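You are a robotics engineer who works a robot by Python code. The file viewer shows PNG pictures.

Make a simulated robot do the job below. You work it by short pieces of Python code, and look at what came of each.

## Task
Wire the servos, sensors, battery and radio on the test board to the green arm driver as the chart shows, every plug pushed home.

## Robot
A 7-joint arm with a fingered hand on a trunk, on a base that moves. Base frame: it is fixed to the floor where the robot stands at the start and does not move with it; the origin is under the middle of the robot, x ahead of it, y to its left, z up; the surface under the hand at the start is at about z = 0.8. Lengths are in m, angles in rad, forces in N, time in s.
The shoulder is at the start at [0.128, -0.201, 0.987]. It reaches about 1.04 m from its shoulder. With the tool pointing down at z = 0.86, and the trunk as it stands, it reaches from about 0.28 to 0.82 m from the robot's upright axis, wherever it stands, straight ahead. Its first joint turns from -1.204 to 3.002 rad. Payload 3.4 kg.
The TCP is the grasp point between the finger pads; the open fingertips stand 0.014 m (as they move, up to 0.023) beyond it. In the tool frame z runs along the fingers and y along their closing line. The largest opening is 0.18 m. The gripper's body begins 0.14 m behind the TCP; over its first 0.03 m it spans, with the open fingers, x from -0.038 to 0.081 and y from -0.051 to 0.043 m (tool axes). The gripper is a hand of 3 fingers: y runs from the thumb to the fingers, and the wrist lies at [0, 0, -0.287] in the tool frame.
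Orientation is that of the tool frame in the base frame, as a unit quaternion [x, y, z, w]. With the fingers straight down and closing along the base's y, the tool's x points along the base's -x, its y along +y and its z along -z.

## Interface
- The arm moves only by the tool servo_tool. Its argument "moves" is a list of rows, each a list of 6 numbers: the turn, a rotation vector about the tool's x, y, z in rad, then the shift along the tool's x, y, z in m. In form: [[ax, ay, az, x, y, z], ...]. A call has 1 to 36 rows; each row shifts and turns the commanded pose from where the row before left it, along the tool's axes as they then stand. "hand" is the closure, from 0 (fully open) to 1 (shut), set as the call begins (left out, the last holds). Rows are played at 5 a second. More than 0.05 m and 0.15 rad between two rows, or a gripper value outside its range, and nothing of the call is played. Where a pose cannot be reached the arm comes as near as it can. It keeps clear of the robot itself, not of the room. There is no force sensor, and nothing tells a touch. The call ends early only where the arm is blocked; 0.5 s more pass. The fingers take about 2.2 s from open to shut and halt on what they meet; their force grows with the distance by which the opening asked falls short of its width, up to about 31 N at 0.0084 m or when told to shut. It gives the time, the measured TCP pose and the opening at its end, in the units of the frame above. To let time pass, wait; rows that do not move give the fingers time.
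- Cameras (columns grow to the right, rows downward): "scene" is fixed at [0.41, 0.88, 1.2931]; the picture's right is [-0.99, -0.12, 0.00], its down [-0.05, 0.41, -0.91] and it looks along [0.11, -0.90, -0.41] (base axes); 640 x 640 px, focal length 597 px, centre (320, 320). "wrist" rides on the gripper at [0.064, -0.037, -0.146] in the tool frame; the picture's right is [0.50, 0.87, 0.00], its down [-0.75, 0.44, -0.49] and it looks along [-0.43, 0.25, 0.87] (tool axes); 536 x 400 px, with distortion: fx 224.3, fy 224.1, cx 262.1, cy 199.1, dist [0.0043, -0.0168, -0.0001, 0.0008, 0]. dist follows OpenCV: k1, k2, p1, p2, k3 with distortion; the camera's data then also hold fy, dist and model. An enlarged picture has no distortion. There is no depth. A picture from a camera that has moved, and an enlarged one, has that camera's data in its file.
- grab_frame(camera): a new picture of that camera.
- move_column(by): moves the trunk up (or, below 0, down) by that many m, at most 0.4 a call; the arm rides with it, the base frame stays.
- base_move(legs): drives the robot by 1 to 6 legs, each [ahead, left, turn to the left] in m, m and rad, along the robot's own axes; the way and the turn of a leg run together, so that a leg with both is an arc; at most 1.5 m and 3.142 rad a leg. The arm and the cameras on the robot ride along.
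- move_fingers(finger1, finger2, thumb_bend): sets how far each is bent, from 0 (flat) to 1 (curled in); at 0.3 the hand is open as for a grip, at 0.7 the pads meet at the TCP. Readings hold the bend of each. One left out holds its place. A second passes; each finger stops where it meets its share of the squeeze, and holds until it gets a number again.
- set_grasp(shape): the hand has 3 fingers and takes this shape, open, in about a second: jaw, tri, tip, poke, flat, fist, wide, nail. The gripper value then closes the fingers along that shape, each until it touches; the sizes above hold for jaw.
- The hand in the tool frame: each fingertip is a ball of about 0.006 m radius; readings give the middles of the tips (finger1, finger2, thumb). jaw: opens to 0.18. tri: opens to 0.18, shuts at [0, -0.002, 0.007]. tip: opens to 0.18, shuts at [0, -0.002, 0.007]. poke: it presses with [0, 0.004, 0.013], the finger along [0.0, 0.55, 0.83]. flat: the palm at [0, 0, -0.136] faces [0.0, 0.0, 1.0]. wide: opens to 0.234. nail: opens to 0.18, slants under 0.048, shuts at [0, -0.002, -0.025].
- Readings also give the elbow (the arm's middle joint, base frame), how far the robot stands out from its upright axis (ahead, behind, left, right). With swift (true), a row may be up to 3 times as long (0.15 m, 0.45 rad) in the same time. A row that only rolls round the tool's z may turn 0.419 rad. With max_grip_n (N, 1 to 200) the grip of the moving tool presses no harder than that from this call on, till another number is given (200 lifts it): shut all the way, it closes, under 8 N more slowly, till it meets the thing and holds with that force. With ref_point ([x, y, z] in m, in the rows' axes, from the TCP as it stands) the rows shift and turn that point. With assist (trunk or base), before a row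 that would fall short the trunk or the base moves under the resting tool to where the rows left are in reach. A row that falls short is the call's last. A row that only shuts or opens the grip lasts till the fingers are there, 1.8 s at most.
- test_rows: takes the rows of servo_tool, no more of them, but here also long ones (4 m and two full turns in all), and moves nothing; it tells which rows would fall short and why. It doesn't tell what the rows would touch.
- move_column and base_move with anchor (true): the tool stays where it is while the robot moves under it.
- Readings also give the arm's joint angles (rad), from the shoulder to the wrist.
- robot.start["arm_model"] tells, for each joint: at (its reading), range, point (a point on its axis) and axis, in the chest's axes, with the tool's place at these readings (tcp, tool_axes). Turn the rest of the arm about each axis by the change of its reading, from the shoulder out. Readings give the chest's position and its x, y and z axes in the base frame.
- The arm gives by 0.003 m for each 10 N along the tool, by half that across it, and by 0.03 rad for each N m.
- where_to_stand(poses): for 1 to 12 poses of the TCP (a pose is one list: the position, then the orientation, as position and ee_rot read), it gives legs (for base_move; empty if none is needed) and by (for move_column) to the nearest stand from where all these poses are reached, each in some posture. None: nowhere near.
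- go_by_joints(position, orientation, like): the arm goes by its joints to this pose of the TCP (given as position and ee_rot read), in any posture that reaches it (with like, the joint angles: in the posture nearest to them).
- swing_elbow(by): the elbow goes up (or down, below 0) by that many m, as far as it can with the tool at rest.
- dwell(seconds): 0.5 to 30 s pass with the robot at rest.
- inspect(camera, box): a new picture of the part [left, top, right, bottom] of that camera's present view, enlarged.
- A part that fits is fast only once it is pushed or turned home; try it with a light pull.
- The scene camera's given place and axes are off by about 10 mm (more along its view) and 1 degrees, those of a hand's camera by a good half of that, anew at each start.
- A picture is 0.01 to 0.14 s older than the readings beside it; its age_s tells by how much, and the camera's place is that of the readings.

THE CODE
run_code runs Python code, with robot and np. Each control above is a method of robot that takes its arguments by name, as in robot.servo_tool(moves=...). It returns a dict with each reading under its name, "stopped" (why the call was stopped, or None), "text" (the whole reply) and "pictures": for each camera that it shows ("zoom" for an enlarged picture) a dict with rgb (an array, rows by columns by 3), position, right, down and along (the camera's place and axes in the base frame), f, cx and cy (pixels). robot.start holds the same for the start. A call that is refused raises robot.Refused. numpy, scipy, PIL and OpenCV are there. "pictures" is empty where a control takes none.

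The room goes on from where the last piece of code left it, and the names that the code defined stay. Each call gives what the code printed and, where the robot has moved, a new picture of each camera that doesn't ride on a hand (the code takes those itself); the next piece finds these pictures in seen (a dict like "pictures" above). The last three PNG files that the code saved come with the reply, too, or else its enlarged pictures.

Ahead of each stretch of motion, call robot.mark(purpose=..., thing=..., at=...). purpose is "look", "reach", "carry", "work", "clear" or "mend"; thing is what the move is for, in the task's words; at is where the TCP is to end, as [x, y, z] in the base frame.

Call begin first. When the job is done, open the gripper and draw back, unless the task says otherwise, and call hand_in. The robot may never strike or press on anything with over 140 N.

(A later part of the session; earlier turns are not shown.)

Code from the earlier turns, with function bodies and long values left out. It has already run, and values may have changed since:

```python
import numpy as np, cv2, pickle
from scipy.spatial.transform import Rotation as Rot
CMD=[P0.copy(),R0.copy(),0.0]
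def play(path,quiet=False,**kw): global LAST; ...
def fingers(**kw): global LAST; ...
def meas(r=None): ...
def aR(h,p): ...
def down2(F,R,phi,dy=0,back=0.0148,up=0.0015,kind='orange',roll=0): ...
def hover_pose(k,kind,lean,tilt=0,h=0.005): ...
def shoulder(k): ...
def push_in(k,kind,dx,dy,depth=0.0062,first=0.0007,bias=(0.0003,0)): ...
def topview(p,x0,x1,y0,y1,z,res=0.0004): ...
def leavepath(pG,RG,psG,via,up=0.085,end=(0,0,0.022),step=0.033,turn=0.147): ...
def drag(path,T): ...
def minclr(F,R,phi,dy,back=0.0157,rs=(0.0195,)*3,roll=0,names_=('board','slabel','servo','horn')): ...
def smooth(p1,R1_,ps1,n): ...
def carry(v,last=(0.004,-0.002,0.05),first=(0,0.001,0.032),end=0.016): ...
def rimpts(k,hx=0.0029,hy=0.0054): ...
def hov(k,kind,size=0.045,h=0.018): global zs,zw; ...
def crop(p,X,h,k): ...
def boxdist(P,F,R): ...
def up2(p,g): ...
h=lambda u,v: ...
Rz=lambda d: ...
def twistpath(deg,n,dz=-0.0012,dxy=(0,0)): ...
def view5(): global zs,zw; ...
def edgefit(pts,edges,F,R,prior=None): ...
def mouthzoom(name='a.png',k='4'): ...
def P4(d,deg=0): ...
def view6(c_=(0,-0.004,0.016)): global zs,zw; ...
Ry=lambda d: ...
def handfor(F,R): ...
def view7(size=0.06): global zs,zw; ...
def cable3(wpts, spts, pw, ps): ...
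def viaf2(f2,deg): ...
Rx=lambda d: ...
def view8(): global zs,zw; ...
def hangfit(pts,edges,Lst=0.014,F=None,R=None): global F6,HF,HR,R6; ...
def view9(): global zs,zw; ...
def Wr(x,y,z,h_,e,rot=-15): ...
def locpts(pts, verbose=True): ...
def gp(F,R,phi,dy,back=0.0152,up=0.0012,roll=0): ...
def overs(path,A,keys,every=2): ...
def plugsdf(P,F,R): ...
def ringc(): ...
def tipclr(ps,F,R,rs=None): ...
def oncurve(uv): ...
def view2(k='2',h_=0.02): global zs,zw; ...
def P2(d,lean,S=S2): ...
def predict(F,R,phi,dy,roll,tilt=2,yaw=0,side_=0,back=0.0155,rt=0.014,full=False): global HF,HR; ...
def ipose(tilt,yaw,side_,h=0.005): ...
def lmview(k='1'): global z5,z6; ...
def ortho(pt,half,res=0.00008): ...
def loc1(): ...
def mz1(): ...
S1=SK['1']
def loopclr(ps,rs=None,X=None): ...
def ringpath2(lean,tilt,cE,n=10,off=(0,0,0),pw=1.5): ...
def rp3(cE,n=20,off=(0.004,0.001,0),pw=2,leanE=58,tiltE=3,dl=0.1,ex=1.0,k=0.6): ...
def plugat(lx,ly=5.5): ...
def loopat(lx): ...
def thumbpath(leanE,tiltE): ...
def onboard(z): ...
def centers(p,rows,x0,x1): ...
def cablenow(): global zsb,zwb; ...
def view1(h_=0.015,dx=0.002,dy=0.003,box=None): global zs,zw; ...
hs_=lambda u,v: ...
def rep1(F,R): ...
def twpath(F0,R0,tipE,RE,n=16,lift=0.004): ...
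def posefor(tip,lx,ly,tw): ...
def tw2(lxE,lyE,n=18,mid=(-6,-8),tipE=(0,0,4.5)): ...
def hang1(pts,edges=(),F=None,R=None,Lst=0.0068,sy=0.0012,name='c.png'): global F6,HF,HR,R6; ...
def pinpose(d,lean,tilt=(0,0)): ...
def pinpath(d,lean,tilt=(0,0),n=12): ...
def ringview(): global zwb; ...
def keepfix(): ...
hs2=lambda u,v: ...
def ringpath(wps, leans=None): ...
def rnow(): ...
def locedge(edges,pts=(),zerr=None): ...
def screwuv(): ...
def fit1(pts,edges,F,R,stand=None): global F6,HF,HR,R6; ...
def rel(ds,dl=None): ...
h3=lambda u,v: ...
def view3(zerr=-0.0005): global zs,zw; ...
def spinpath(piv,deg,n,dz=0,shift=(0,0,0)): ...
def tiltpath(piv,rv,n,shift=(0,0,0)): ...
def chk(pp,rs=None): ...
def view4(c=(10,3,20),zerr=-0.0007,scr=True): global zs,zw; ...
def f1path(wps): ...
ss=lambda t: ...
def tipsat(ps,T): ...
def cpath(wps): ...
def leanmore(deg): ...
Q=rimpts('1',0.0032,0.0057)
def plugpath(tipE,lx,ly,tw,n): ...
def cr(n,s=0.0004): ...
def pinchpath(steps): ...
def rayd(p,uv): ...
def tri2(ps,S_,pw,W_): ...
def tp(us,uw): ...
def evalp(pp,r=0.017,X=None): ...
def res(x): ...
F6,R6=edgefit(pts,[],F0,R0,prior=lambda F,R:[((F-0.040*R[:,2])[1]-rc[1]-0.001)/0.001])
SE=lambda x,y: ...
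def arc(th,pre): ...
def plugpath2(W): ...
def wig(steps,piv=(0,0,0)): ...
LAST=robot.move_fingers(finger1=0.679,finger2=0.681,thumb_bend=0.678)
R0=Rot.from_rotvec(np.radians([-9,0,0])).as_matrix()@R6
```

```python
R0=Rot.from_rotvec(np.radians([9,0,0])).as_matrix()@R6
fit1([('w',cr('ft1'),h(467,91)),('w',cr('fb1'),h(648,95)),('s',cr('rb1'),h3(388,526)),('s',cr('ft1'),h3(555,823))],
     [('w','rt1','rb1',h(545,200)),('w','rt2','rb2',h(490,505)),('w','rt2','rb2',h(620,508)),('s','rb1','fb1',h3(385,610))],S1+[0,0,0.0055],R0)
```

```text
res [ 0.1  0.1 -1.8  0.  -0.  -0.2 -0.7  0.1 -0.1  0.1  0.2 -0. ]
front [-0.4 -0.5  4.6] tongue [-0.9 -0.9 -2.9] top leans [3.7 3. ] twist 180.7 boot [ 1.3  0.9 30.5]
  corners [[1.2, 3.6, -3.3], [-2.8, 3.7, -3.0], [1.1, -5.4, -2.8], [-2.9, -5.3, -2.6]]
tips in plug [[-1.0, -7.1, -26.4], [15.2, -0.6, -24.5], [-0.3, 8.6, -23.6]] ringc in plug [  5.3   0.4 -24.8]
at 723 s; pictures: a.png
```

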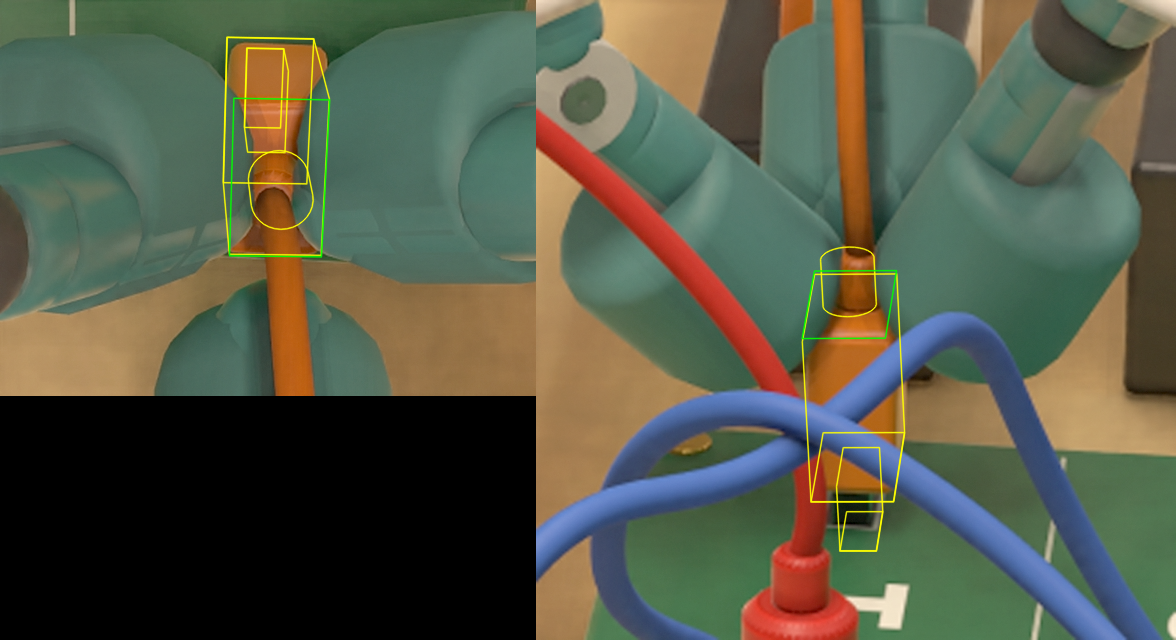

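```python
robot.mark(purpose='work',thing='SHOULDER servo plug in socket 1',at=(S1+[0,-0.004,0.031]).tolist())
fingers(finger2=0.692)
play(rel([(0,-0.2,-1.3),(0,-0.4,-2.6),(0,-0.5,-4.0)]))
view4((0,0,22),scr=False); print(LAST['bend'],LAST['finger_gap'])
```

```text
t 724.3 stop None p [ 0.4648 -0.0699  0.871 ] err mm [ 2.2  0.5 -0.5] (read [ 3.1  1.4 -0.3] ) mrad [-3.1 -1.7 -3. ] q [ 2.32  0.41 -1.7   1.44 -1.21  1.66 -1.23]
   bend [0.68, 0.69, 0.69] tips [[7.5, 5.9, 7.8], [-8.0, 5.1, 7.2], [-0.1, -8.2, 7.2]]
t 725.4 stop None p [ 0.4645 -0.073   0.8688] err mm [ 1.9 -2.1  1.3] (read [2.8 1.  1.6] ) mrad [-3.7 -1.8 -4.5] q [ 2.32  0.42 -1.7   1.44 -1.22  1.66 -1.23]
   bend [0.69, 0.69, 0.69] tips [[7.0, 5.7, 7.6], [-8.0, 5.1, 7.2], [-0.1, -8.2, 7.2]]
tips [[8.7, -3.1, 26.6], [1.0, -16.0, 27.2], [-6.8, -2.6, 27.3]]
[0.69, 0.69, 0.69] 0.0011
at 725 s; pictures: scene, a.png, b.png, c.png
```

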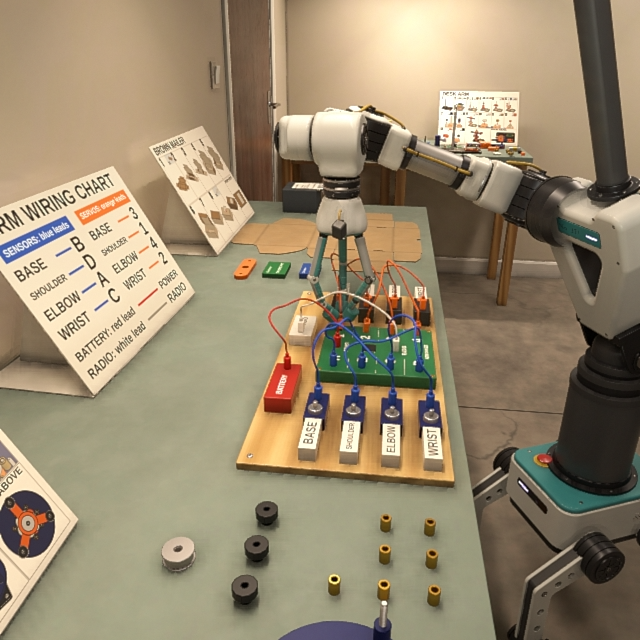

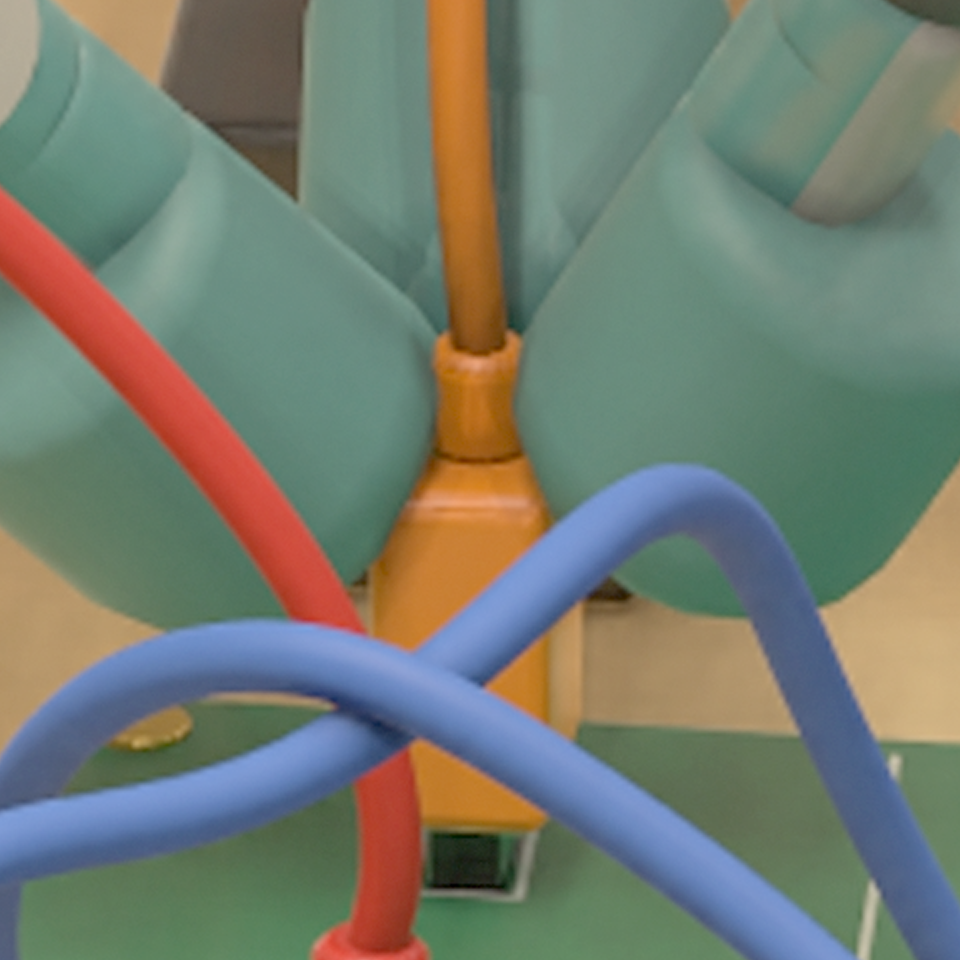

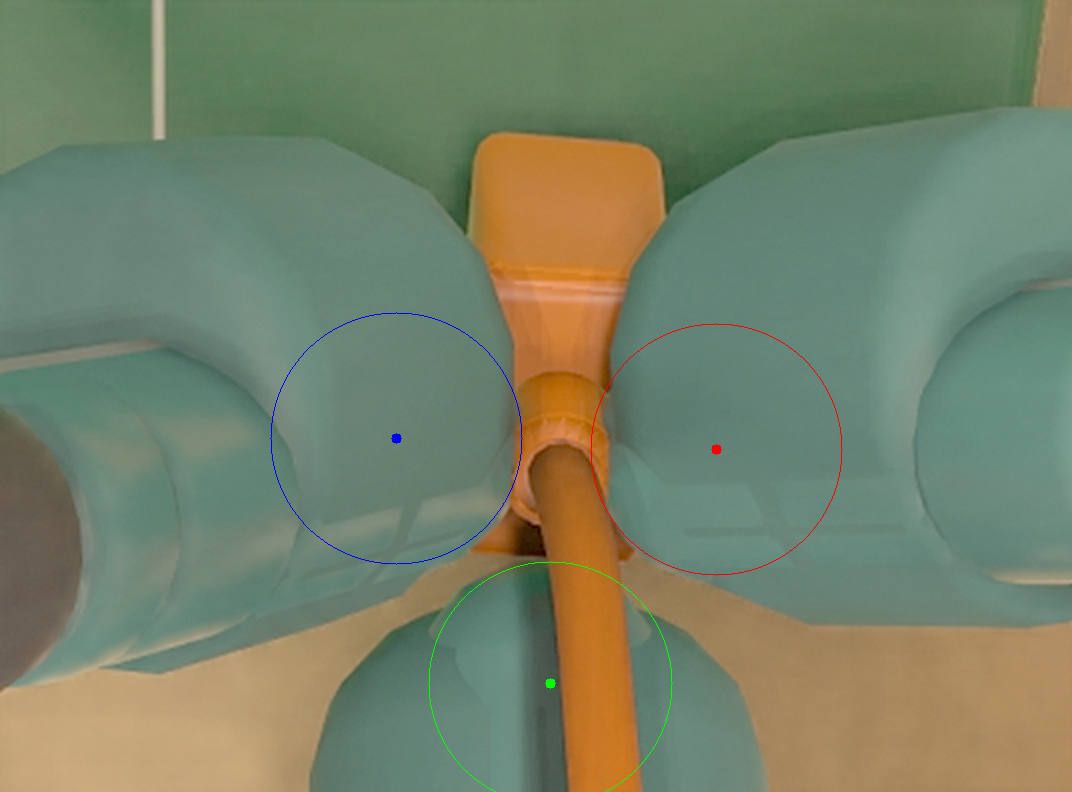

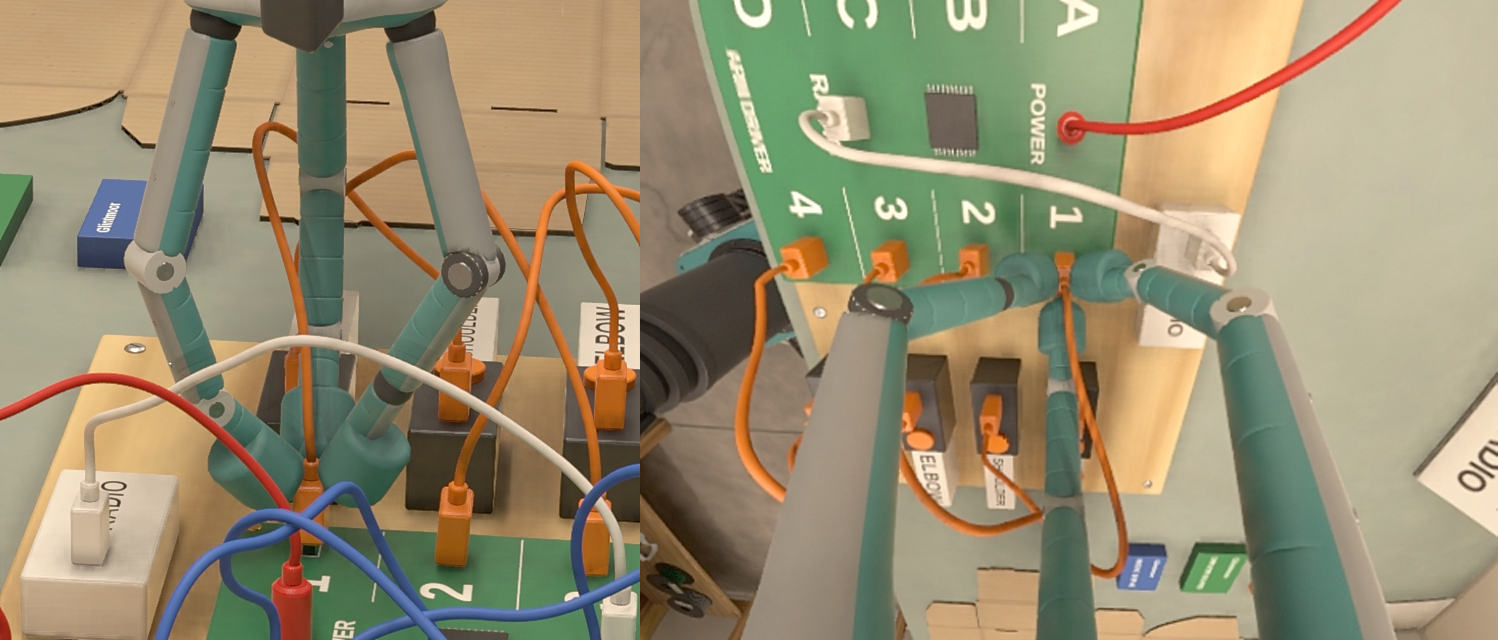

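```python
play(rel([(0,0.1,-1.5),(0,0.2,-3.0),(0,0.3,-4.5),(0,0.3,-5.5)]))
view4((0,0,22),scr=False); print(LAST['bend'],LAST['finger_gap'],(CMD[0]-S1)*1e3)
```

```text
t 726.8 stop None p [ 0.4636 -0.0707  0.862 ] err mm [ 1. -0.  0.] (read [0.1 0.9 1. ] ) mrad [-6.3 -0.6 -3.1] q [ 2.33  0.42 -1.72  1.46 -1.21  1.63 -1.22]
   bend [0.68, 0.69, 0.69] tips [[9.7, 5.6, 8.1], [-6.6, 3.6, 8.1], [0.5, -10.0, 8.1]]
tips [[9.1, 1.6, 19.2], [-0.6, -11.7, 19.5], [-9.0, 1.1, 19.6]]
[0.68, 0.69, 0.69] 0.0043 [-1.3406 -4.1141 27.5706]
at 727 s; pictures: scene, a.png, b.png, c.png
```

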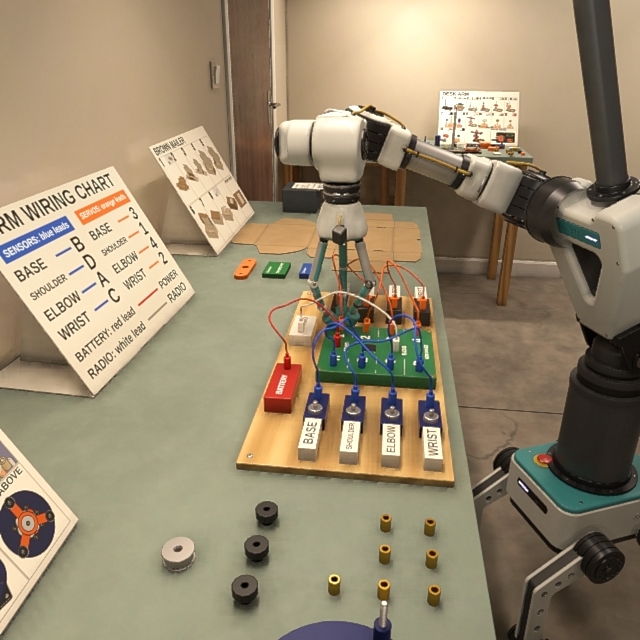

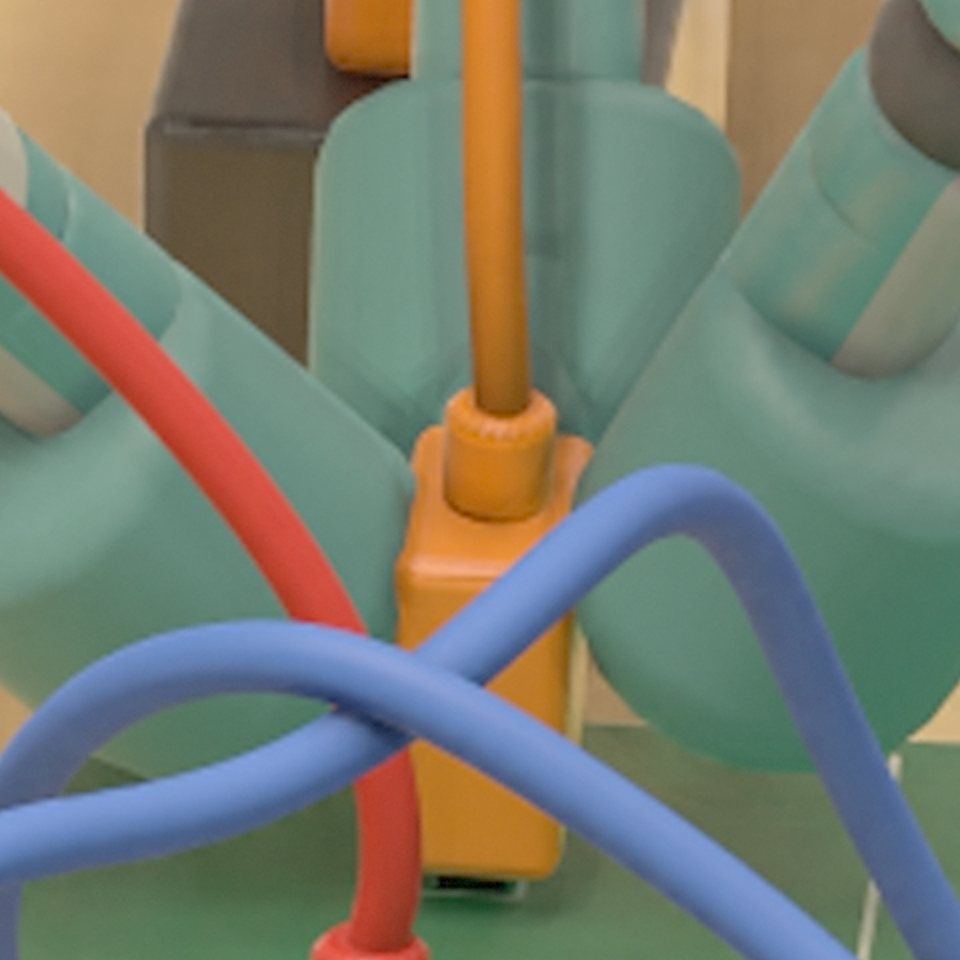

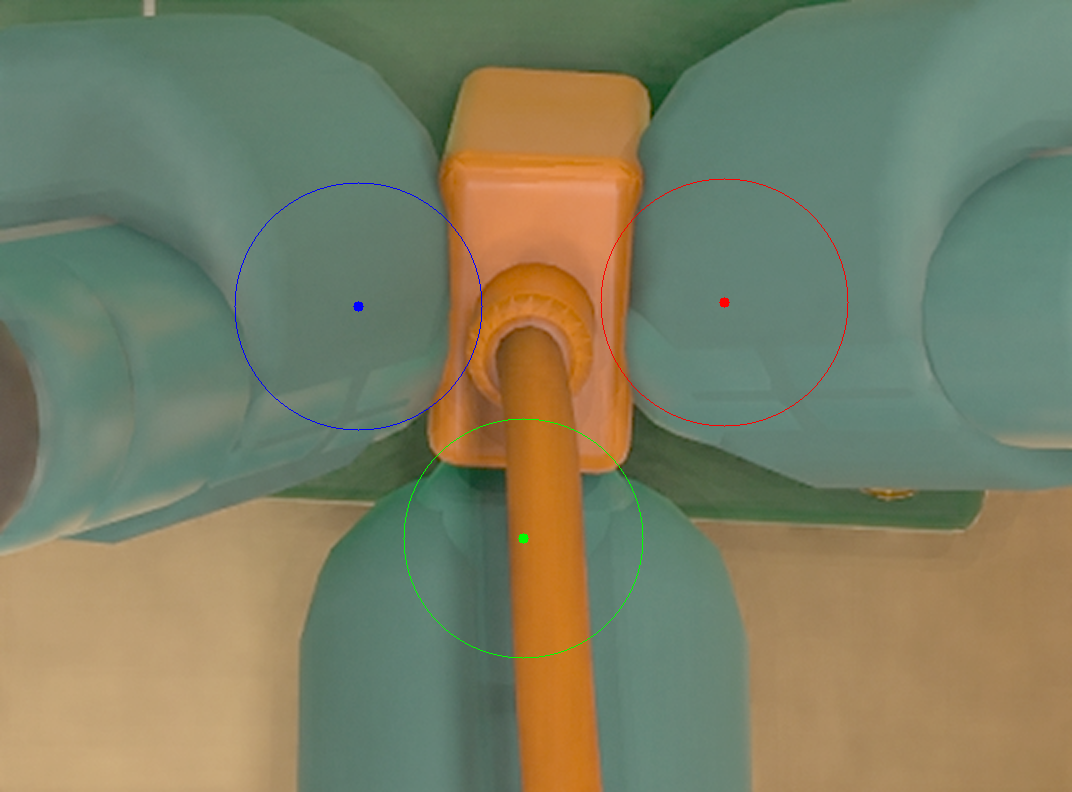

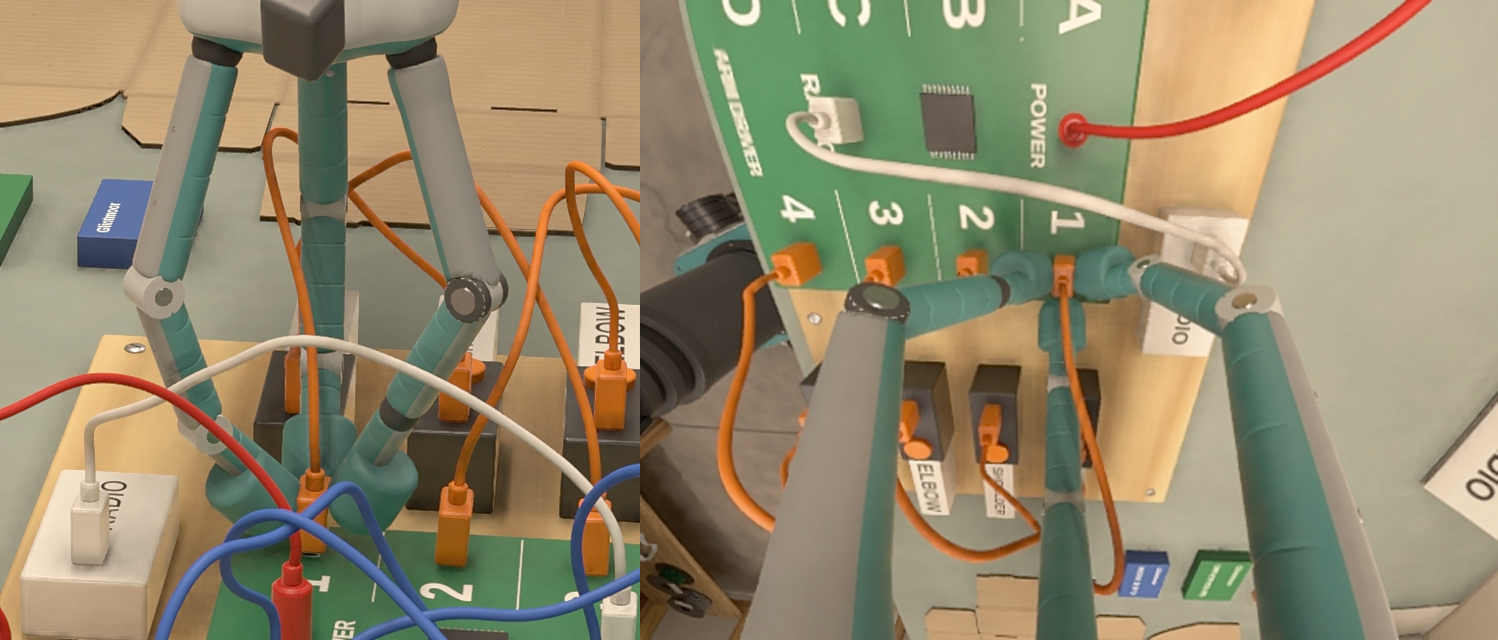

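```python
import linecache,re
ks=[k for k in linecache.cache if not k.startswith('/')]
print(len(ks),ks[:3],ks[-3:])
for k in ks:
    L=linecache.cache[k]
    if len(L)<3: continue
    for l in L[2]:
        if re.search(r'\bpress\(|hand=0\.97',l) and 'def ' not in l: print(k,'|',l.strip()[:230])
```

```text
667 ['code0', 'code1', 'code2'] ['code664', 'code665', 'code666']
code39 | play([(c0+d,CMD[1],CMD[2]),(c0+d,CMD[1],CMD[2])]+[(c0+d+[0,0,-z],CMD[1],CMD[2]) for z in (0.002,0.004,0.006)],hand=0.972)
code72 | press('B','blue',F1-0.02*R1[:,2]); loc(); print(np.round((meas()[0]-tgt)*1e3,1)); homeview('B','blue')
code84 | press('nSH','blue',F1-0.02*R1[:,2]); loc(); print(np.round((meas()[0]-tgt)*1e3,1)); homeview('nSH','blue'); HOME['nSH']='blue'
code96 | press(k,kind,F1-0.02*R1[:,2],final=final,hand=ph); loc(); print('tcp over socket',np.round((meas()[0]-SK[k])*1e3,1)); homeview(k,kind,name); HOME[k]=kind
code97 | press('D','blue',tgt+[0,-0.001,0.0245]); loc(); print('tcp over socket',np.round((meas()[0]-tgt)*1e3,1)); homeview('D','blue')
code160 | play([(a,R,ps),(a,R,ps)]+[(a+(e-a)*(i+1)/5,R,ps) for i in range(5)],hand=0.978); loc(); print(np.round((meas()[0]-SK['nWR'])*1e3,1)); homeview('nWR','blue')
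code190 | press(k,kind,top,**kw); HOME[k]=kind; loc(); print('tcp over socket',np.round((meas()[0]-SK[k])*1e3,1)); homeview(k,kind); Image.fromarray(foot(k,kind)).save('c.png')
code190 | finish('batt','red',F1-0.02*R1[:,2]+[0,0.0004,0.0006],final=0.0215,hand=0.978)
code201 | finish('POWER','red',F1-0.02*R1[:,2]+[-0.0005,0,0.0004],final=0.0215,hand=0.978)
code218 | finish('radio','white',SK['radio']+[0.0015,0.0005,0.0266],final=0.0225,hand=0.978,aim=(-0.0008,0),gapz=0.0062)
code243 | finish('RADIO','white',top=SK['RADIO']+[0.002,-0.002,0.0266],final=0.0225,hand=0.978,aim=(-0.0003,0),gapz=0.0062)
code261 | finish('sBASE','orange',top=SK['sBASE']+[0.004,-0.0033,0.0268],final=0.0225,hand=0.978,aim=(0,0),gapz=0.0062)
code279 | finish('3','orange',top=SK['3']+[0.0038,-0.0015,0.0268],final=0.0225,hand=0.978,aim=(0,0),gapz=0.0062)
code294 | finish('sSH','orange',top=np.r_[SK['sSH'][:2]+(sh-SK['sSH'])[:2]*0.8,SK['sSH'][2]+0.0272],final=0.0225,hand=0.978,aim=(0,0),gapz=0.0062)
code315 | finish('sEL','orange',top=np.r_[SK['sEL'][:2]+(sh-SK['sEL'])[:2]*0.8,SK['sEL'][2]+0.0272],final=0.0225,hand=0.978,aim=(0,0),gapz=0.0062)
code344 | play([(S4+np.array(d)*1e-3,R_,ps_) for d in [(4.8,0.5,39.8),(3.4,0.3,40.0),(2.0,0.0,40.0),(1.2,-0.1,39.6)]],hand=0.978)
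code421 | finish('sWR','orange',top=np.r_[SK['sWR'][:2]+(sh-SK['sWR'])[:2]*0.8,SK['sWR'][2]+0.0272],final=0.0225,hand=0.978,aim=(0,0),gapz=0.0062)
at 727 s; pictures: none, as the robot has not moved
```

```python
robot.mark(purpose='reach',thing='SHOULDER servo plug in socket 1',at=(S1+[0,0,0.036]).tolist())
play(rel([(0,0,0),(0,0,0),(0,0,0),(0.3,0.3,4.5),(0.6,1.8,8.5),(0.8,3.6,9.2)]),hand=0.93)
view4((0,0,20),scr=False); print(LAST['bend'],LAST['finger_gap'],(CMD[0]-S1)*1e3, (meas()[0]+meas()[1]@ringc()-S1)*1e3)
```

```text
t 729.2 stop None p [ 0.465  -0.0663  0.8703] err mm [ 1.6  0.8 -0.9] (read [ 1.9 -0.9 -1.2] ) mrad [-4.1  0.1 -3.2] q [ 2.34  0.4  -1.71  1.43 -1.2   1.65 -1.23]
   bend [0.67, 0.67, 0.67] tips [[11.8, 7.4, 8.6], [-10.9, 6.5, 7.2], [0.3, -12.6, 6.9]]
tips [[13.0, 7.0, 27.0], [1.3, -12.5, 28.8], [-10.0, 6.6, 29.2]]
[0.67, 0.67, 0.67] 0.0133 [-0.5406 -0.5141 36.7706] [ 1.6254  0.6138 28.3352]
at 729 s; pictures: scene, a.png, b.png, c.png
```

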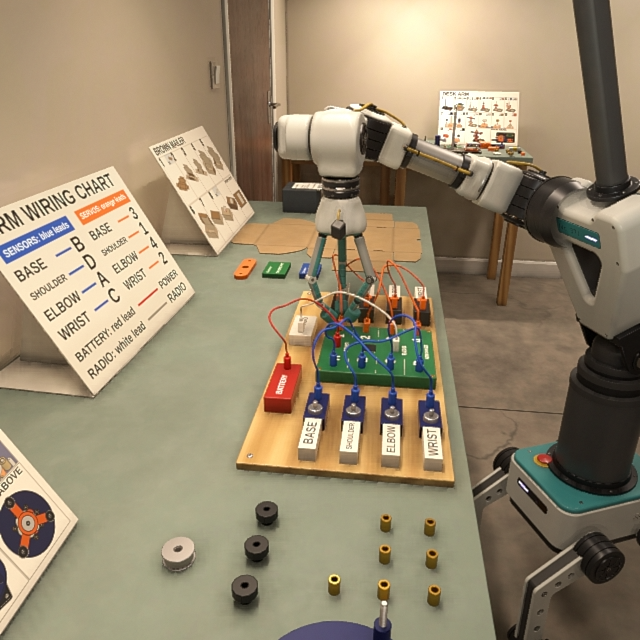

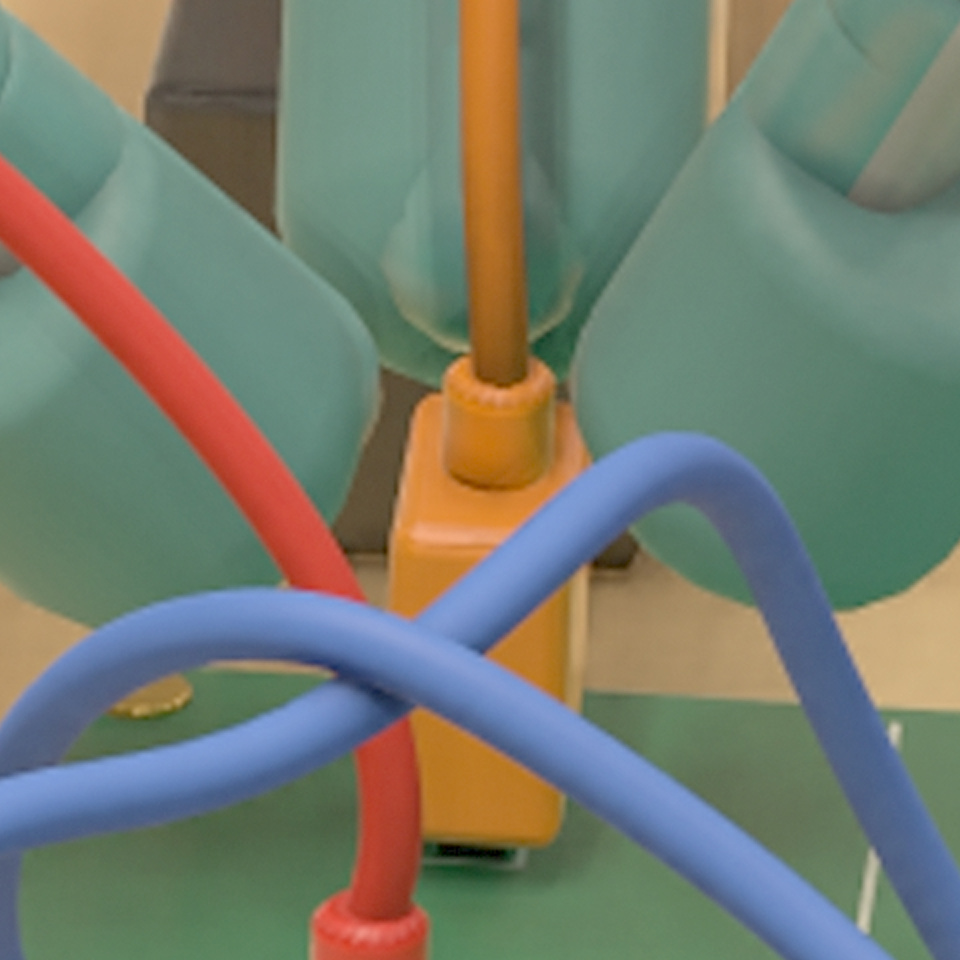

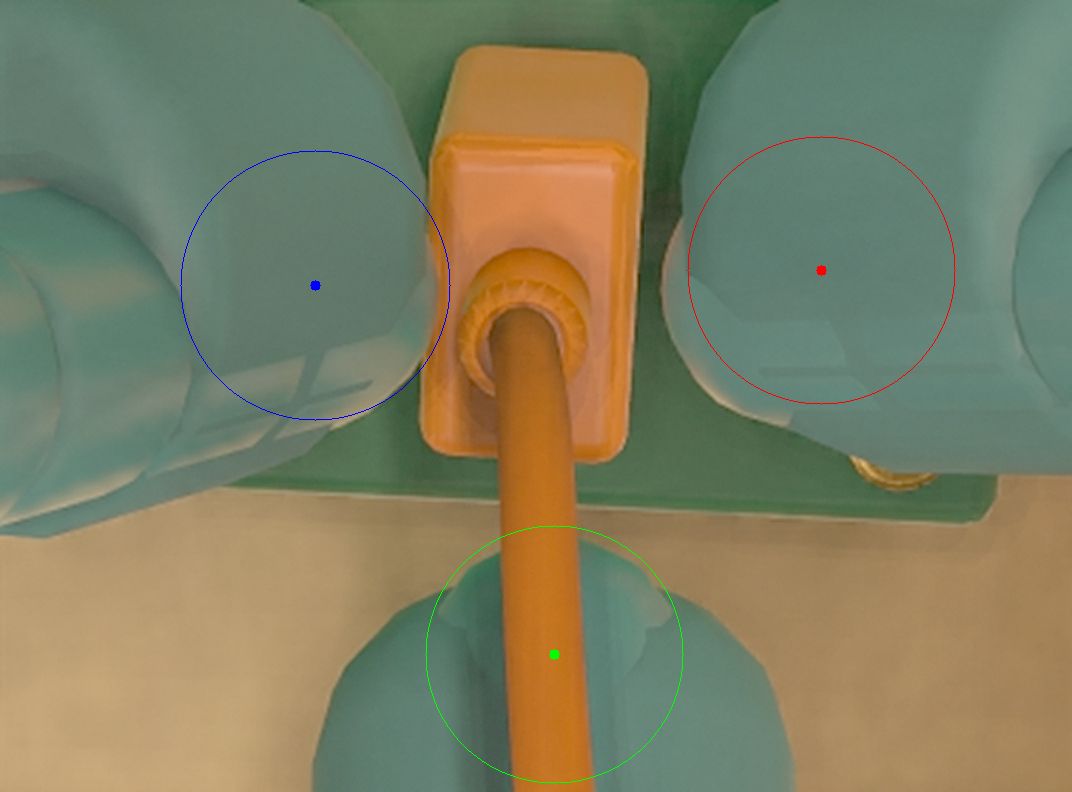

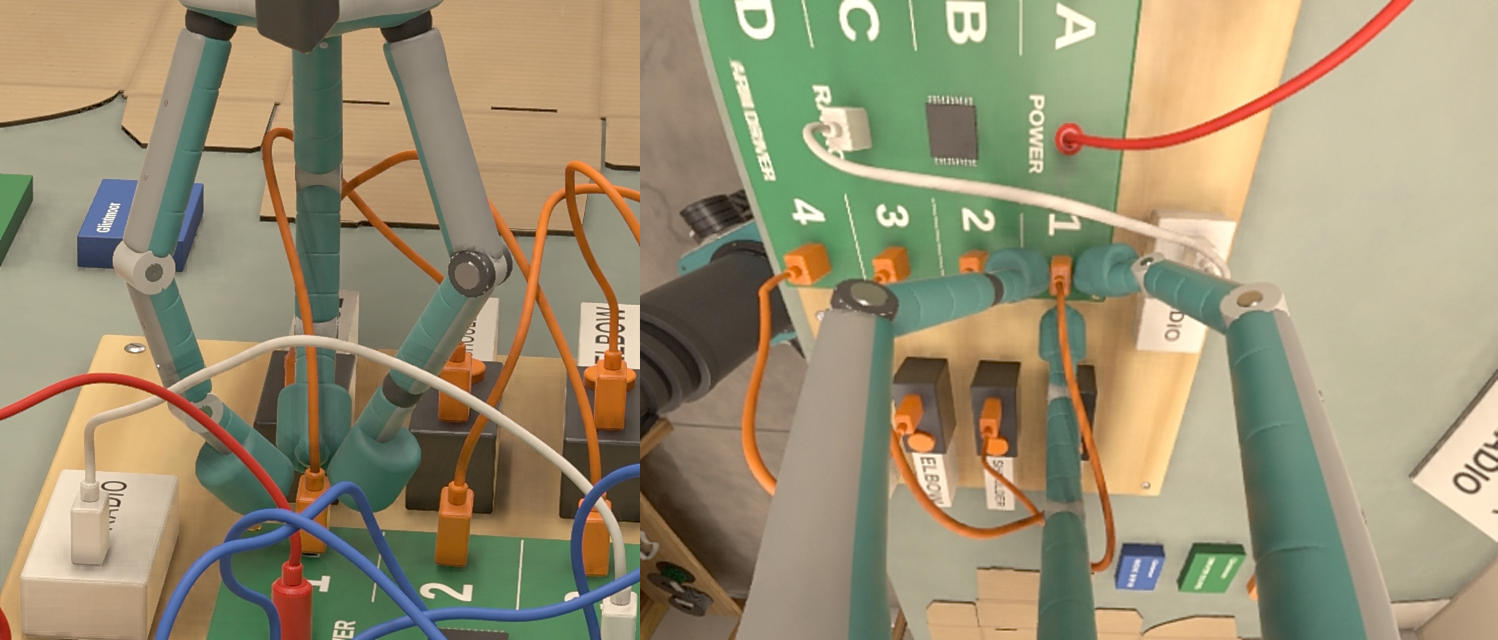

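```python
robot.mark(purpose='work',thing='SHOULDER servo plug in socket 1',at=(S1+[0,0,0.032]).tolist())
play(rel([(-0.3,0.3,0),(-0.5,0.5,0),(-0.5,0.5,0),(-0.5,0.3,-2.0),(-0.5,0.0,-4.0),(-0.5,0.0,-6.0)]),hand=0.978,max_grip_n=200)
view4((0,0,20),scr=False); print(LAST['bend'],LAST['finger_gap'],(CMD[0]-S1)*1e3, (meas()[0]+meas()[1]@ringc()-S1)*1e3)
```

```text
t 731.0 stop None p [ 0.4644 -0.0657  0.8704] err mm [1.4 1.4 5.2] (read [ 2.  -0.8  4.6] ) mrad [-0.8 -2.8 -4.1] q [ 2.33  0.4  -1.71  1.43 -1.2   1.64 -1.23]
   bend [0.7, 0.7, 0.68] tips [[6.7, 3.9, 6.4], [-4.9, 3.4, 5.9], [-0.1, -7.6, 5.8]]
tips [[6.9, 4.8, 29.4], [0.9, -5.1, 30.1], [-6.4, 4.4, 30.3]]
[0.7, 0.7, 0.68] 0.0071 [-1.0406 -0.5141 30.7706] [ 0.3337  2.0415 29.9317]
at 731 s; pictures: scene, a.png, b.png, c.png
```

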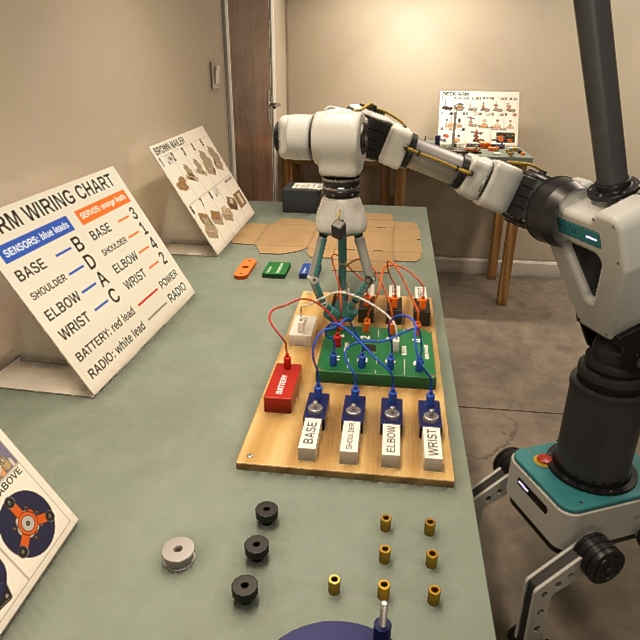

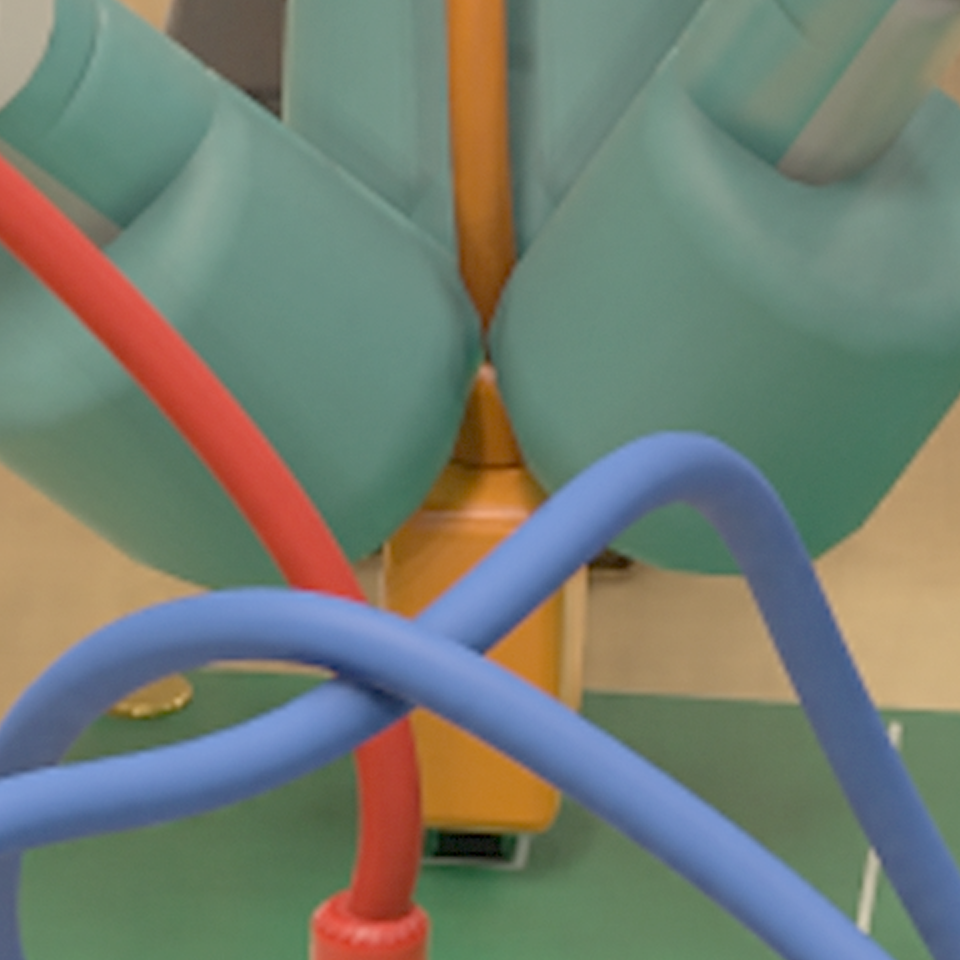

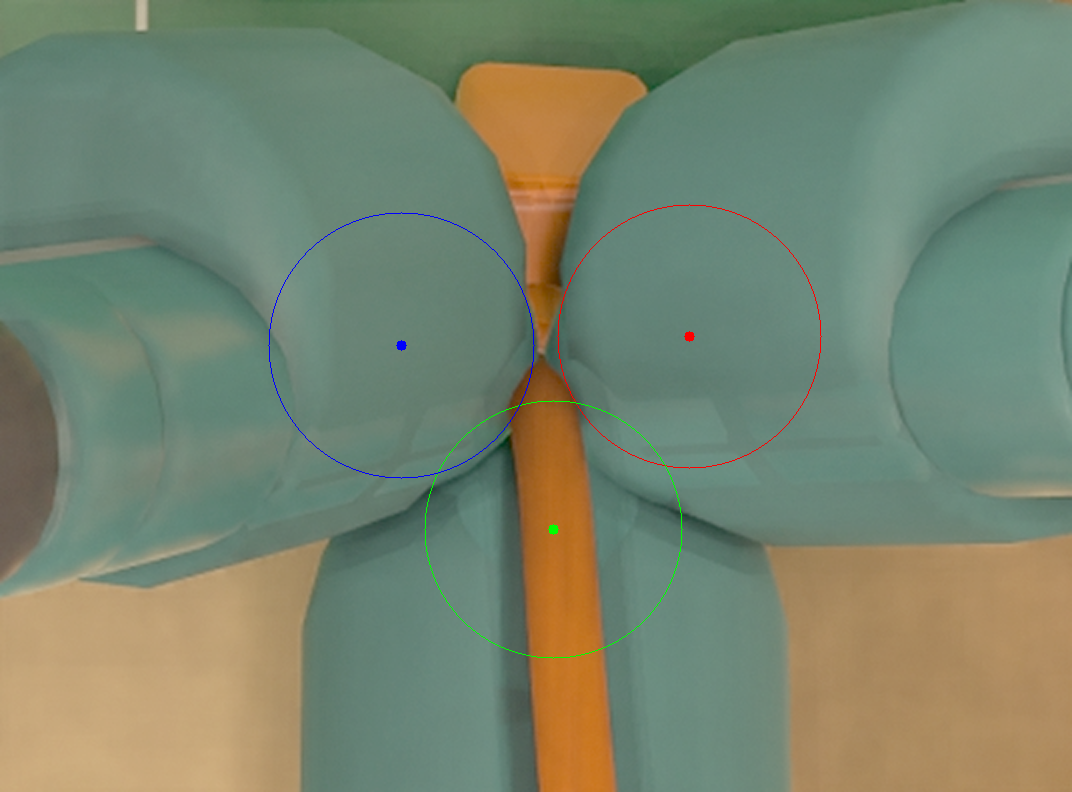

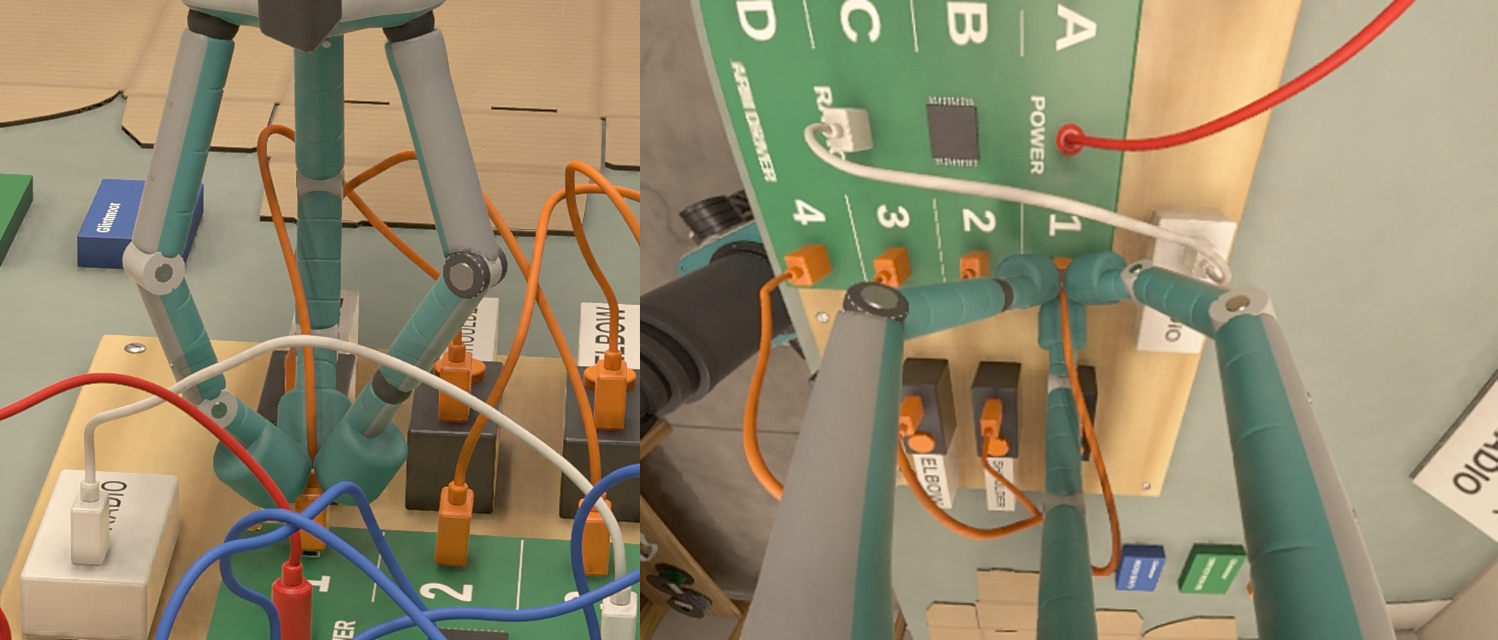

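```python
play(rel([(0,0,-2.5),(0,0,-5.0),(0,0,-7.0),(0,0,-8.3)]))
view4((0,0,16),scr=False); print(LAST['bend'],LAST['finger_gap'],(CMD[0]-S1)*1e3, (meas()[0]+meas()[1]@ringc()-S1)*1e3)
```

```text
t 732.2 stop None p [ 0.4632 -0.0677  0.8667] err mm [ 0.2 -0.7  9.8] (read [1.5 0.3 9.5] ) mrad [ 3.  -5.8 -4.6] q [ 2.33  0.41 -1.71  1.44 -1.21  1.63 -1.23]
   bend [0.7, 0.7, 0.68] tips [[5.1, 5.5, 5.0], [-5.0, 5.1, 4.3], [0.8, -7.5, 6.7]]
tips [[6.4, 0.6, 27.2], [1.2, -8.0, 27.9], [-7.1, 3.1, 25.7]]
[0.7, 0.7, 0.68] 0.009 [-1.0406 -0.5141 22.4706] [-0.8592 -0.8995 26.949 ]
at 732 s; pictures: scene, a.png, b.png, c.png
```

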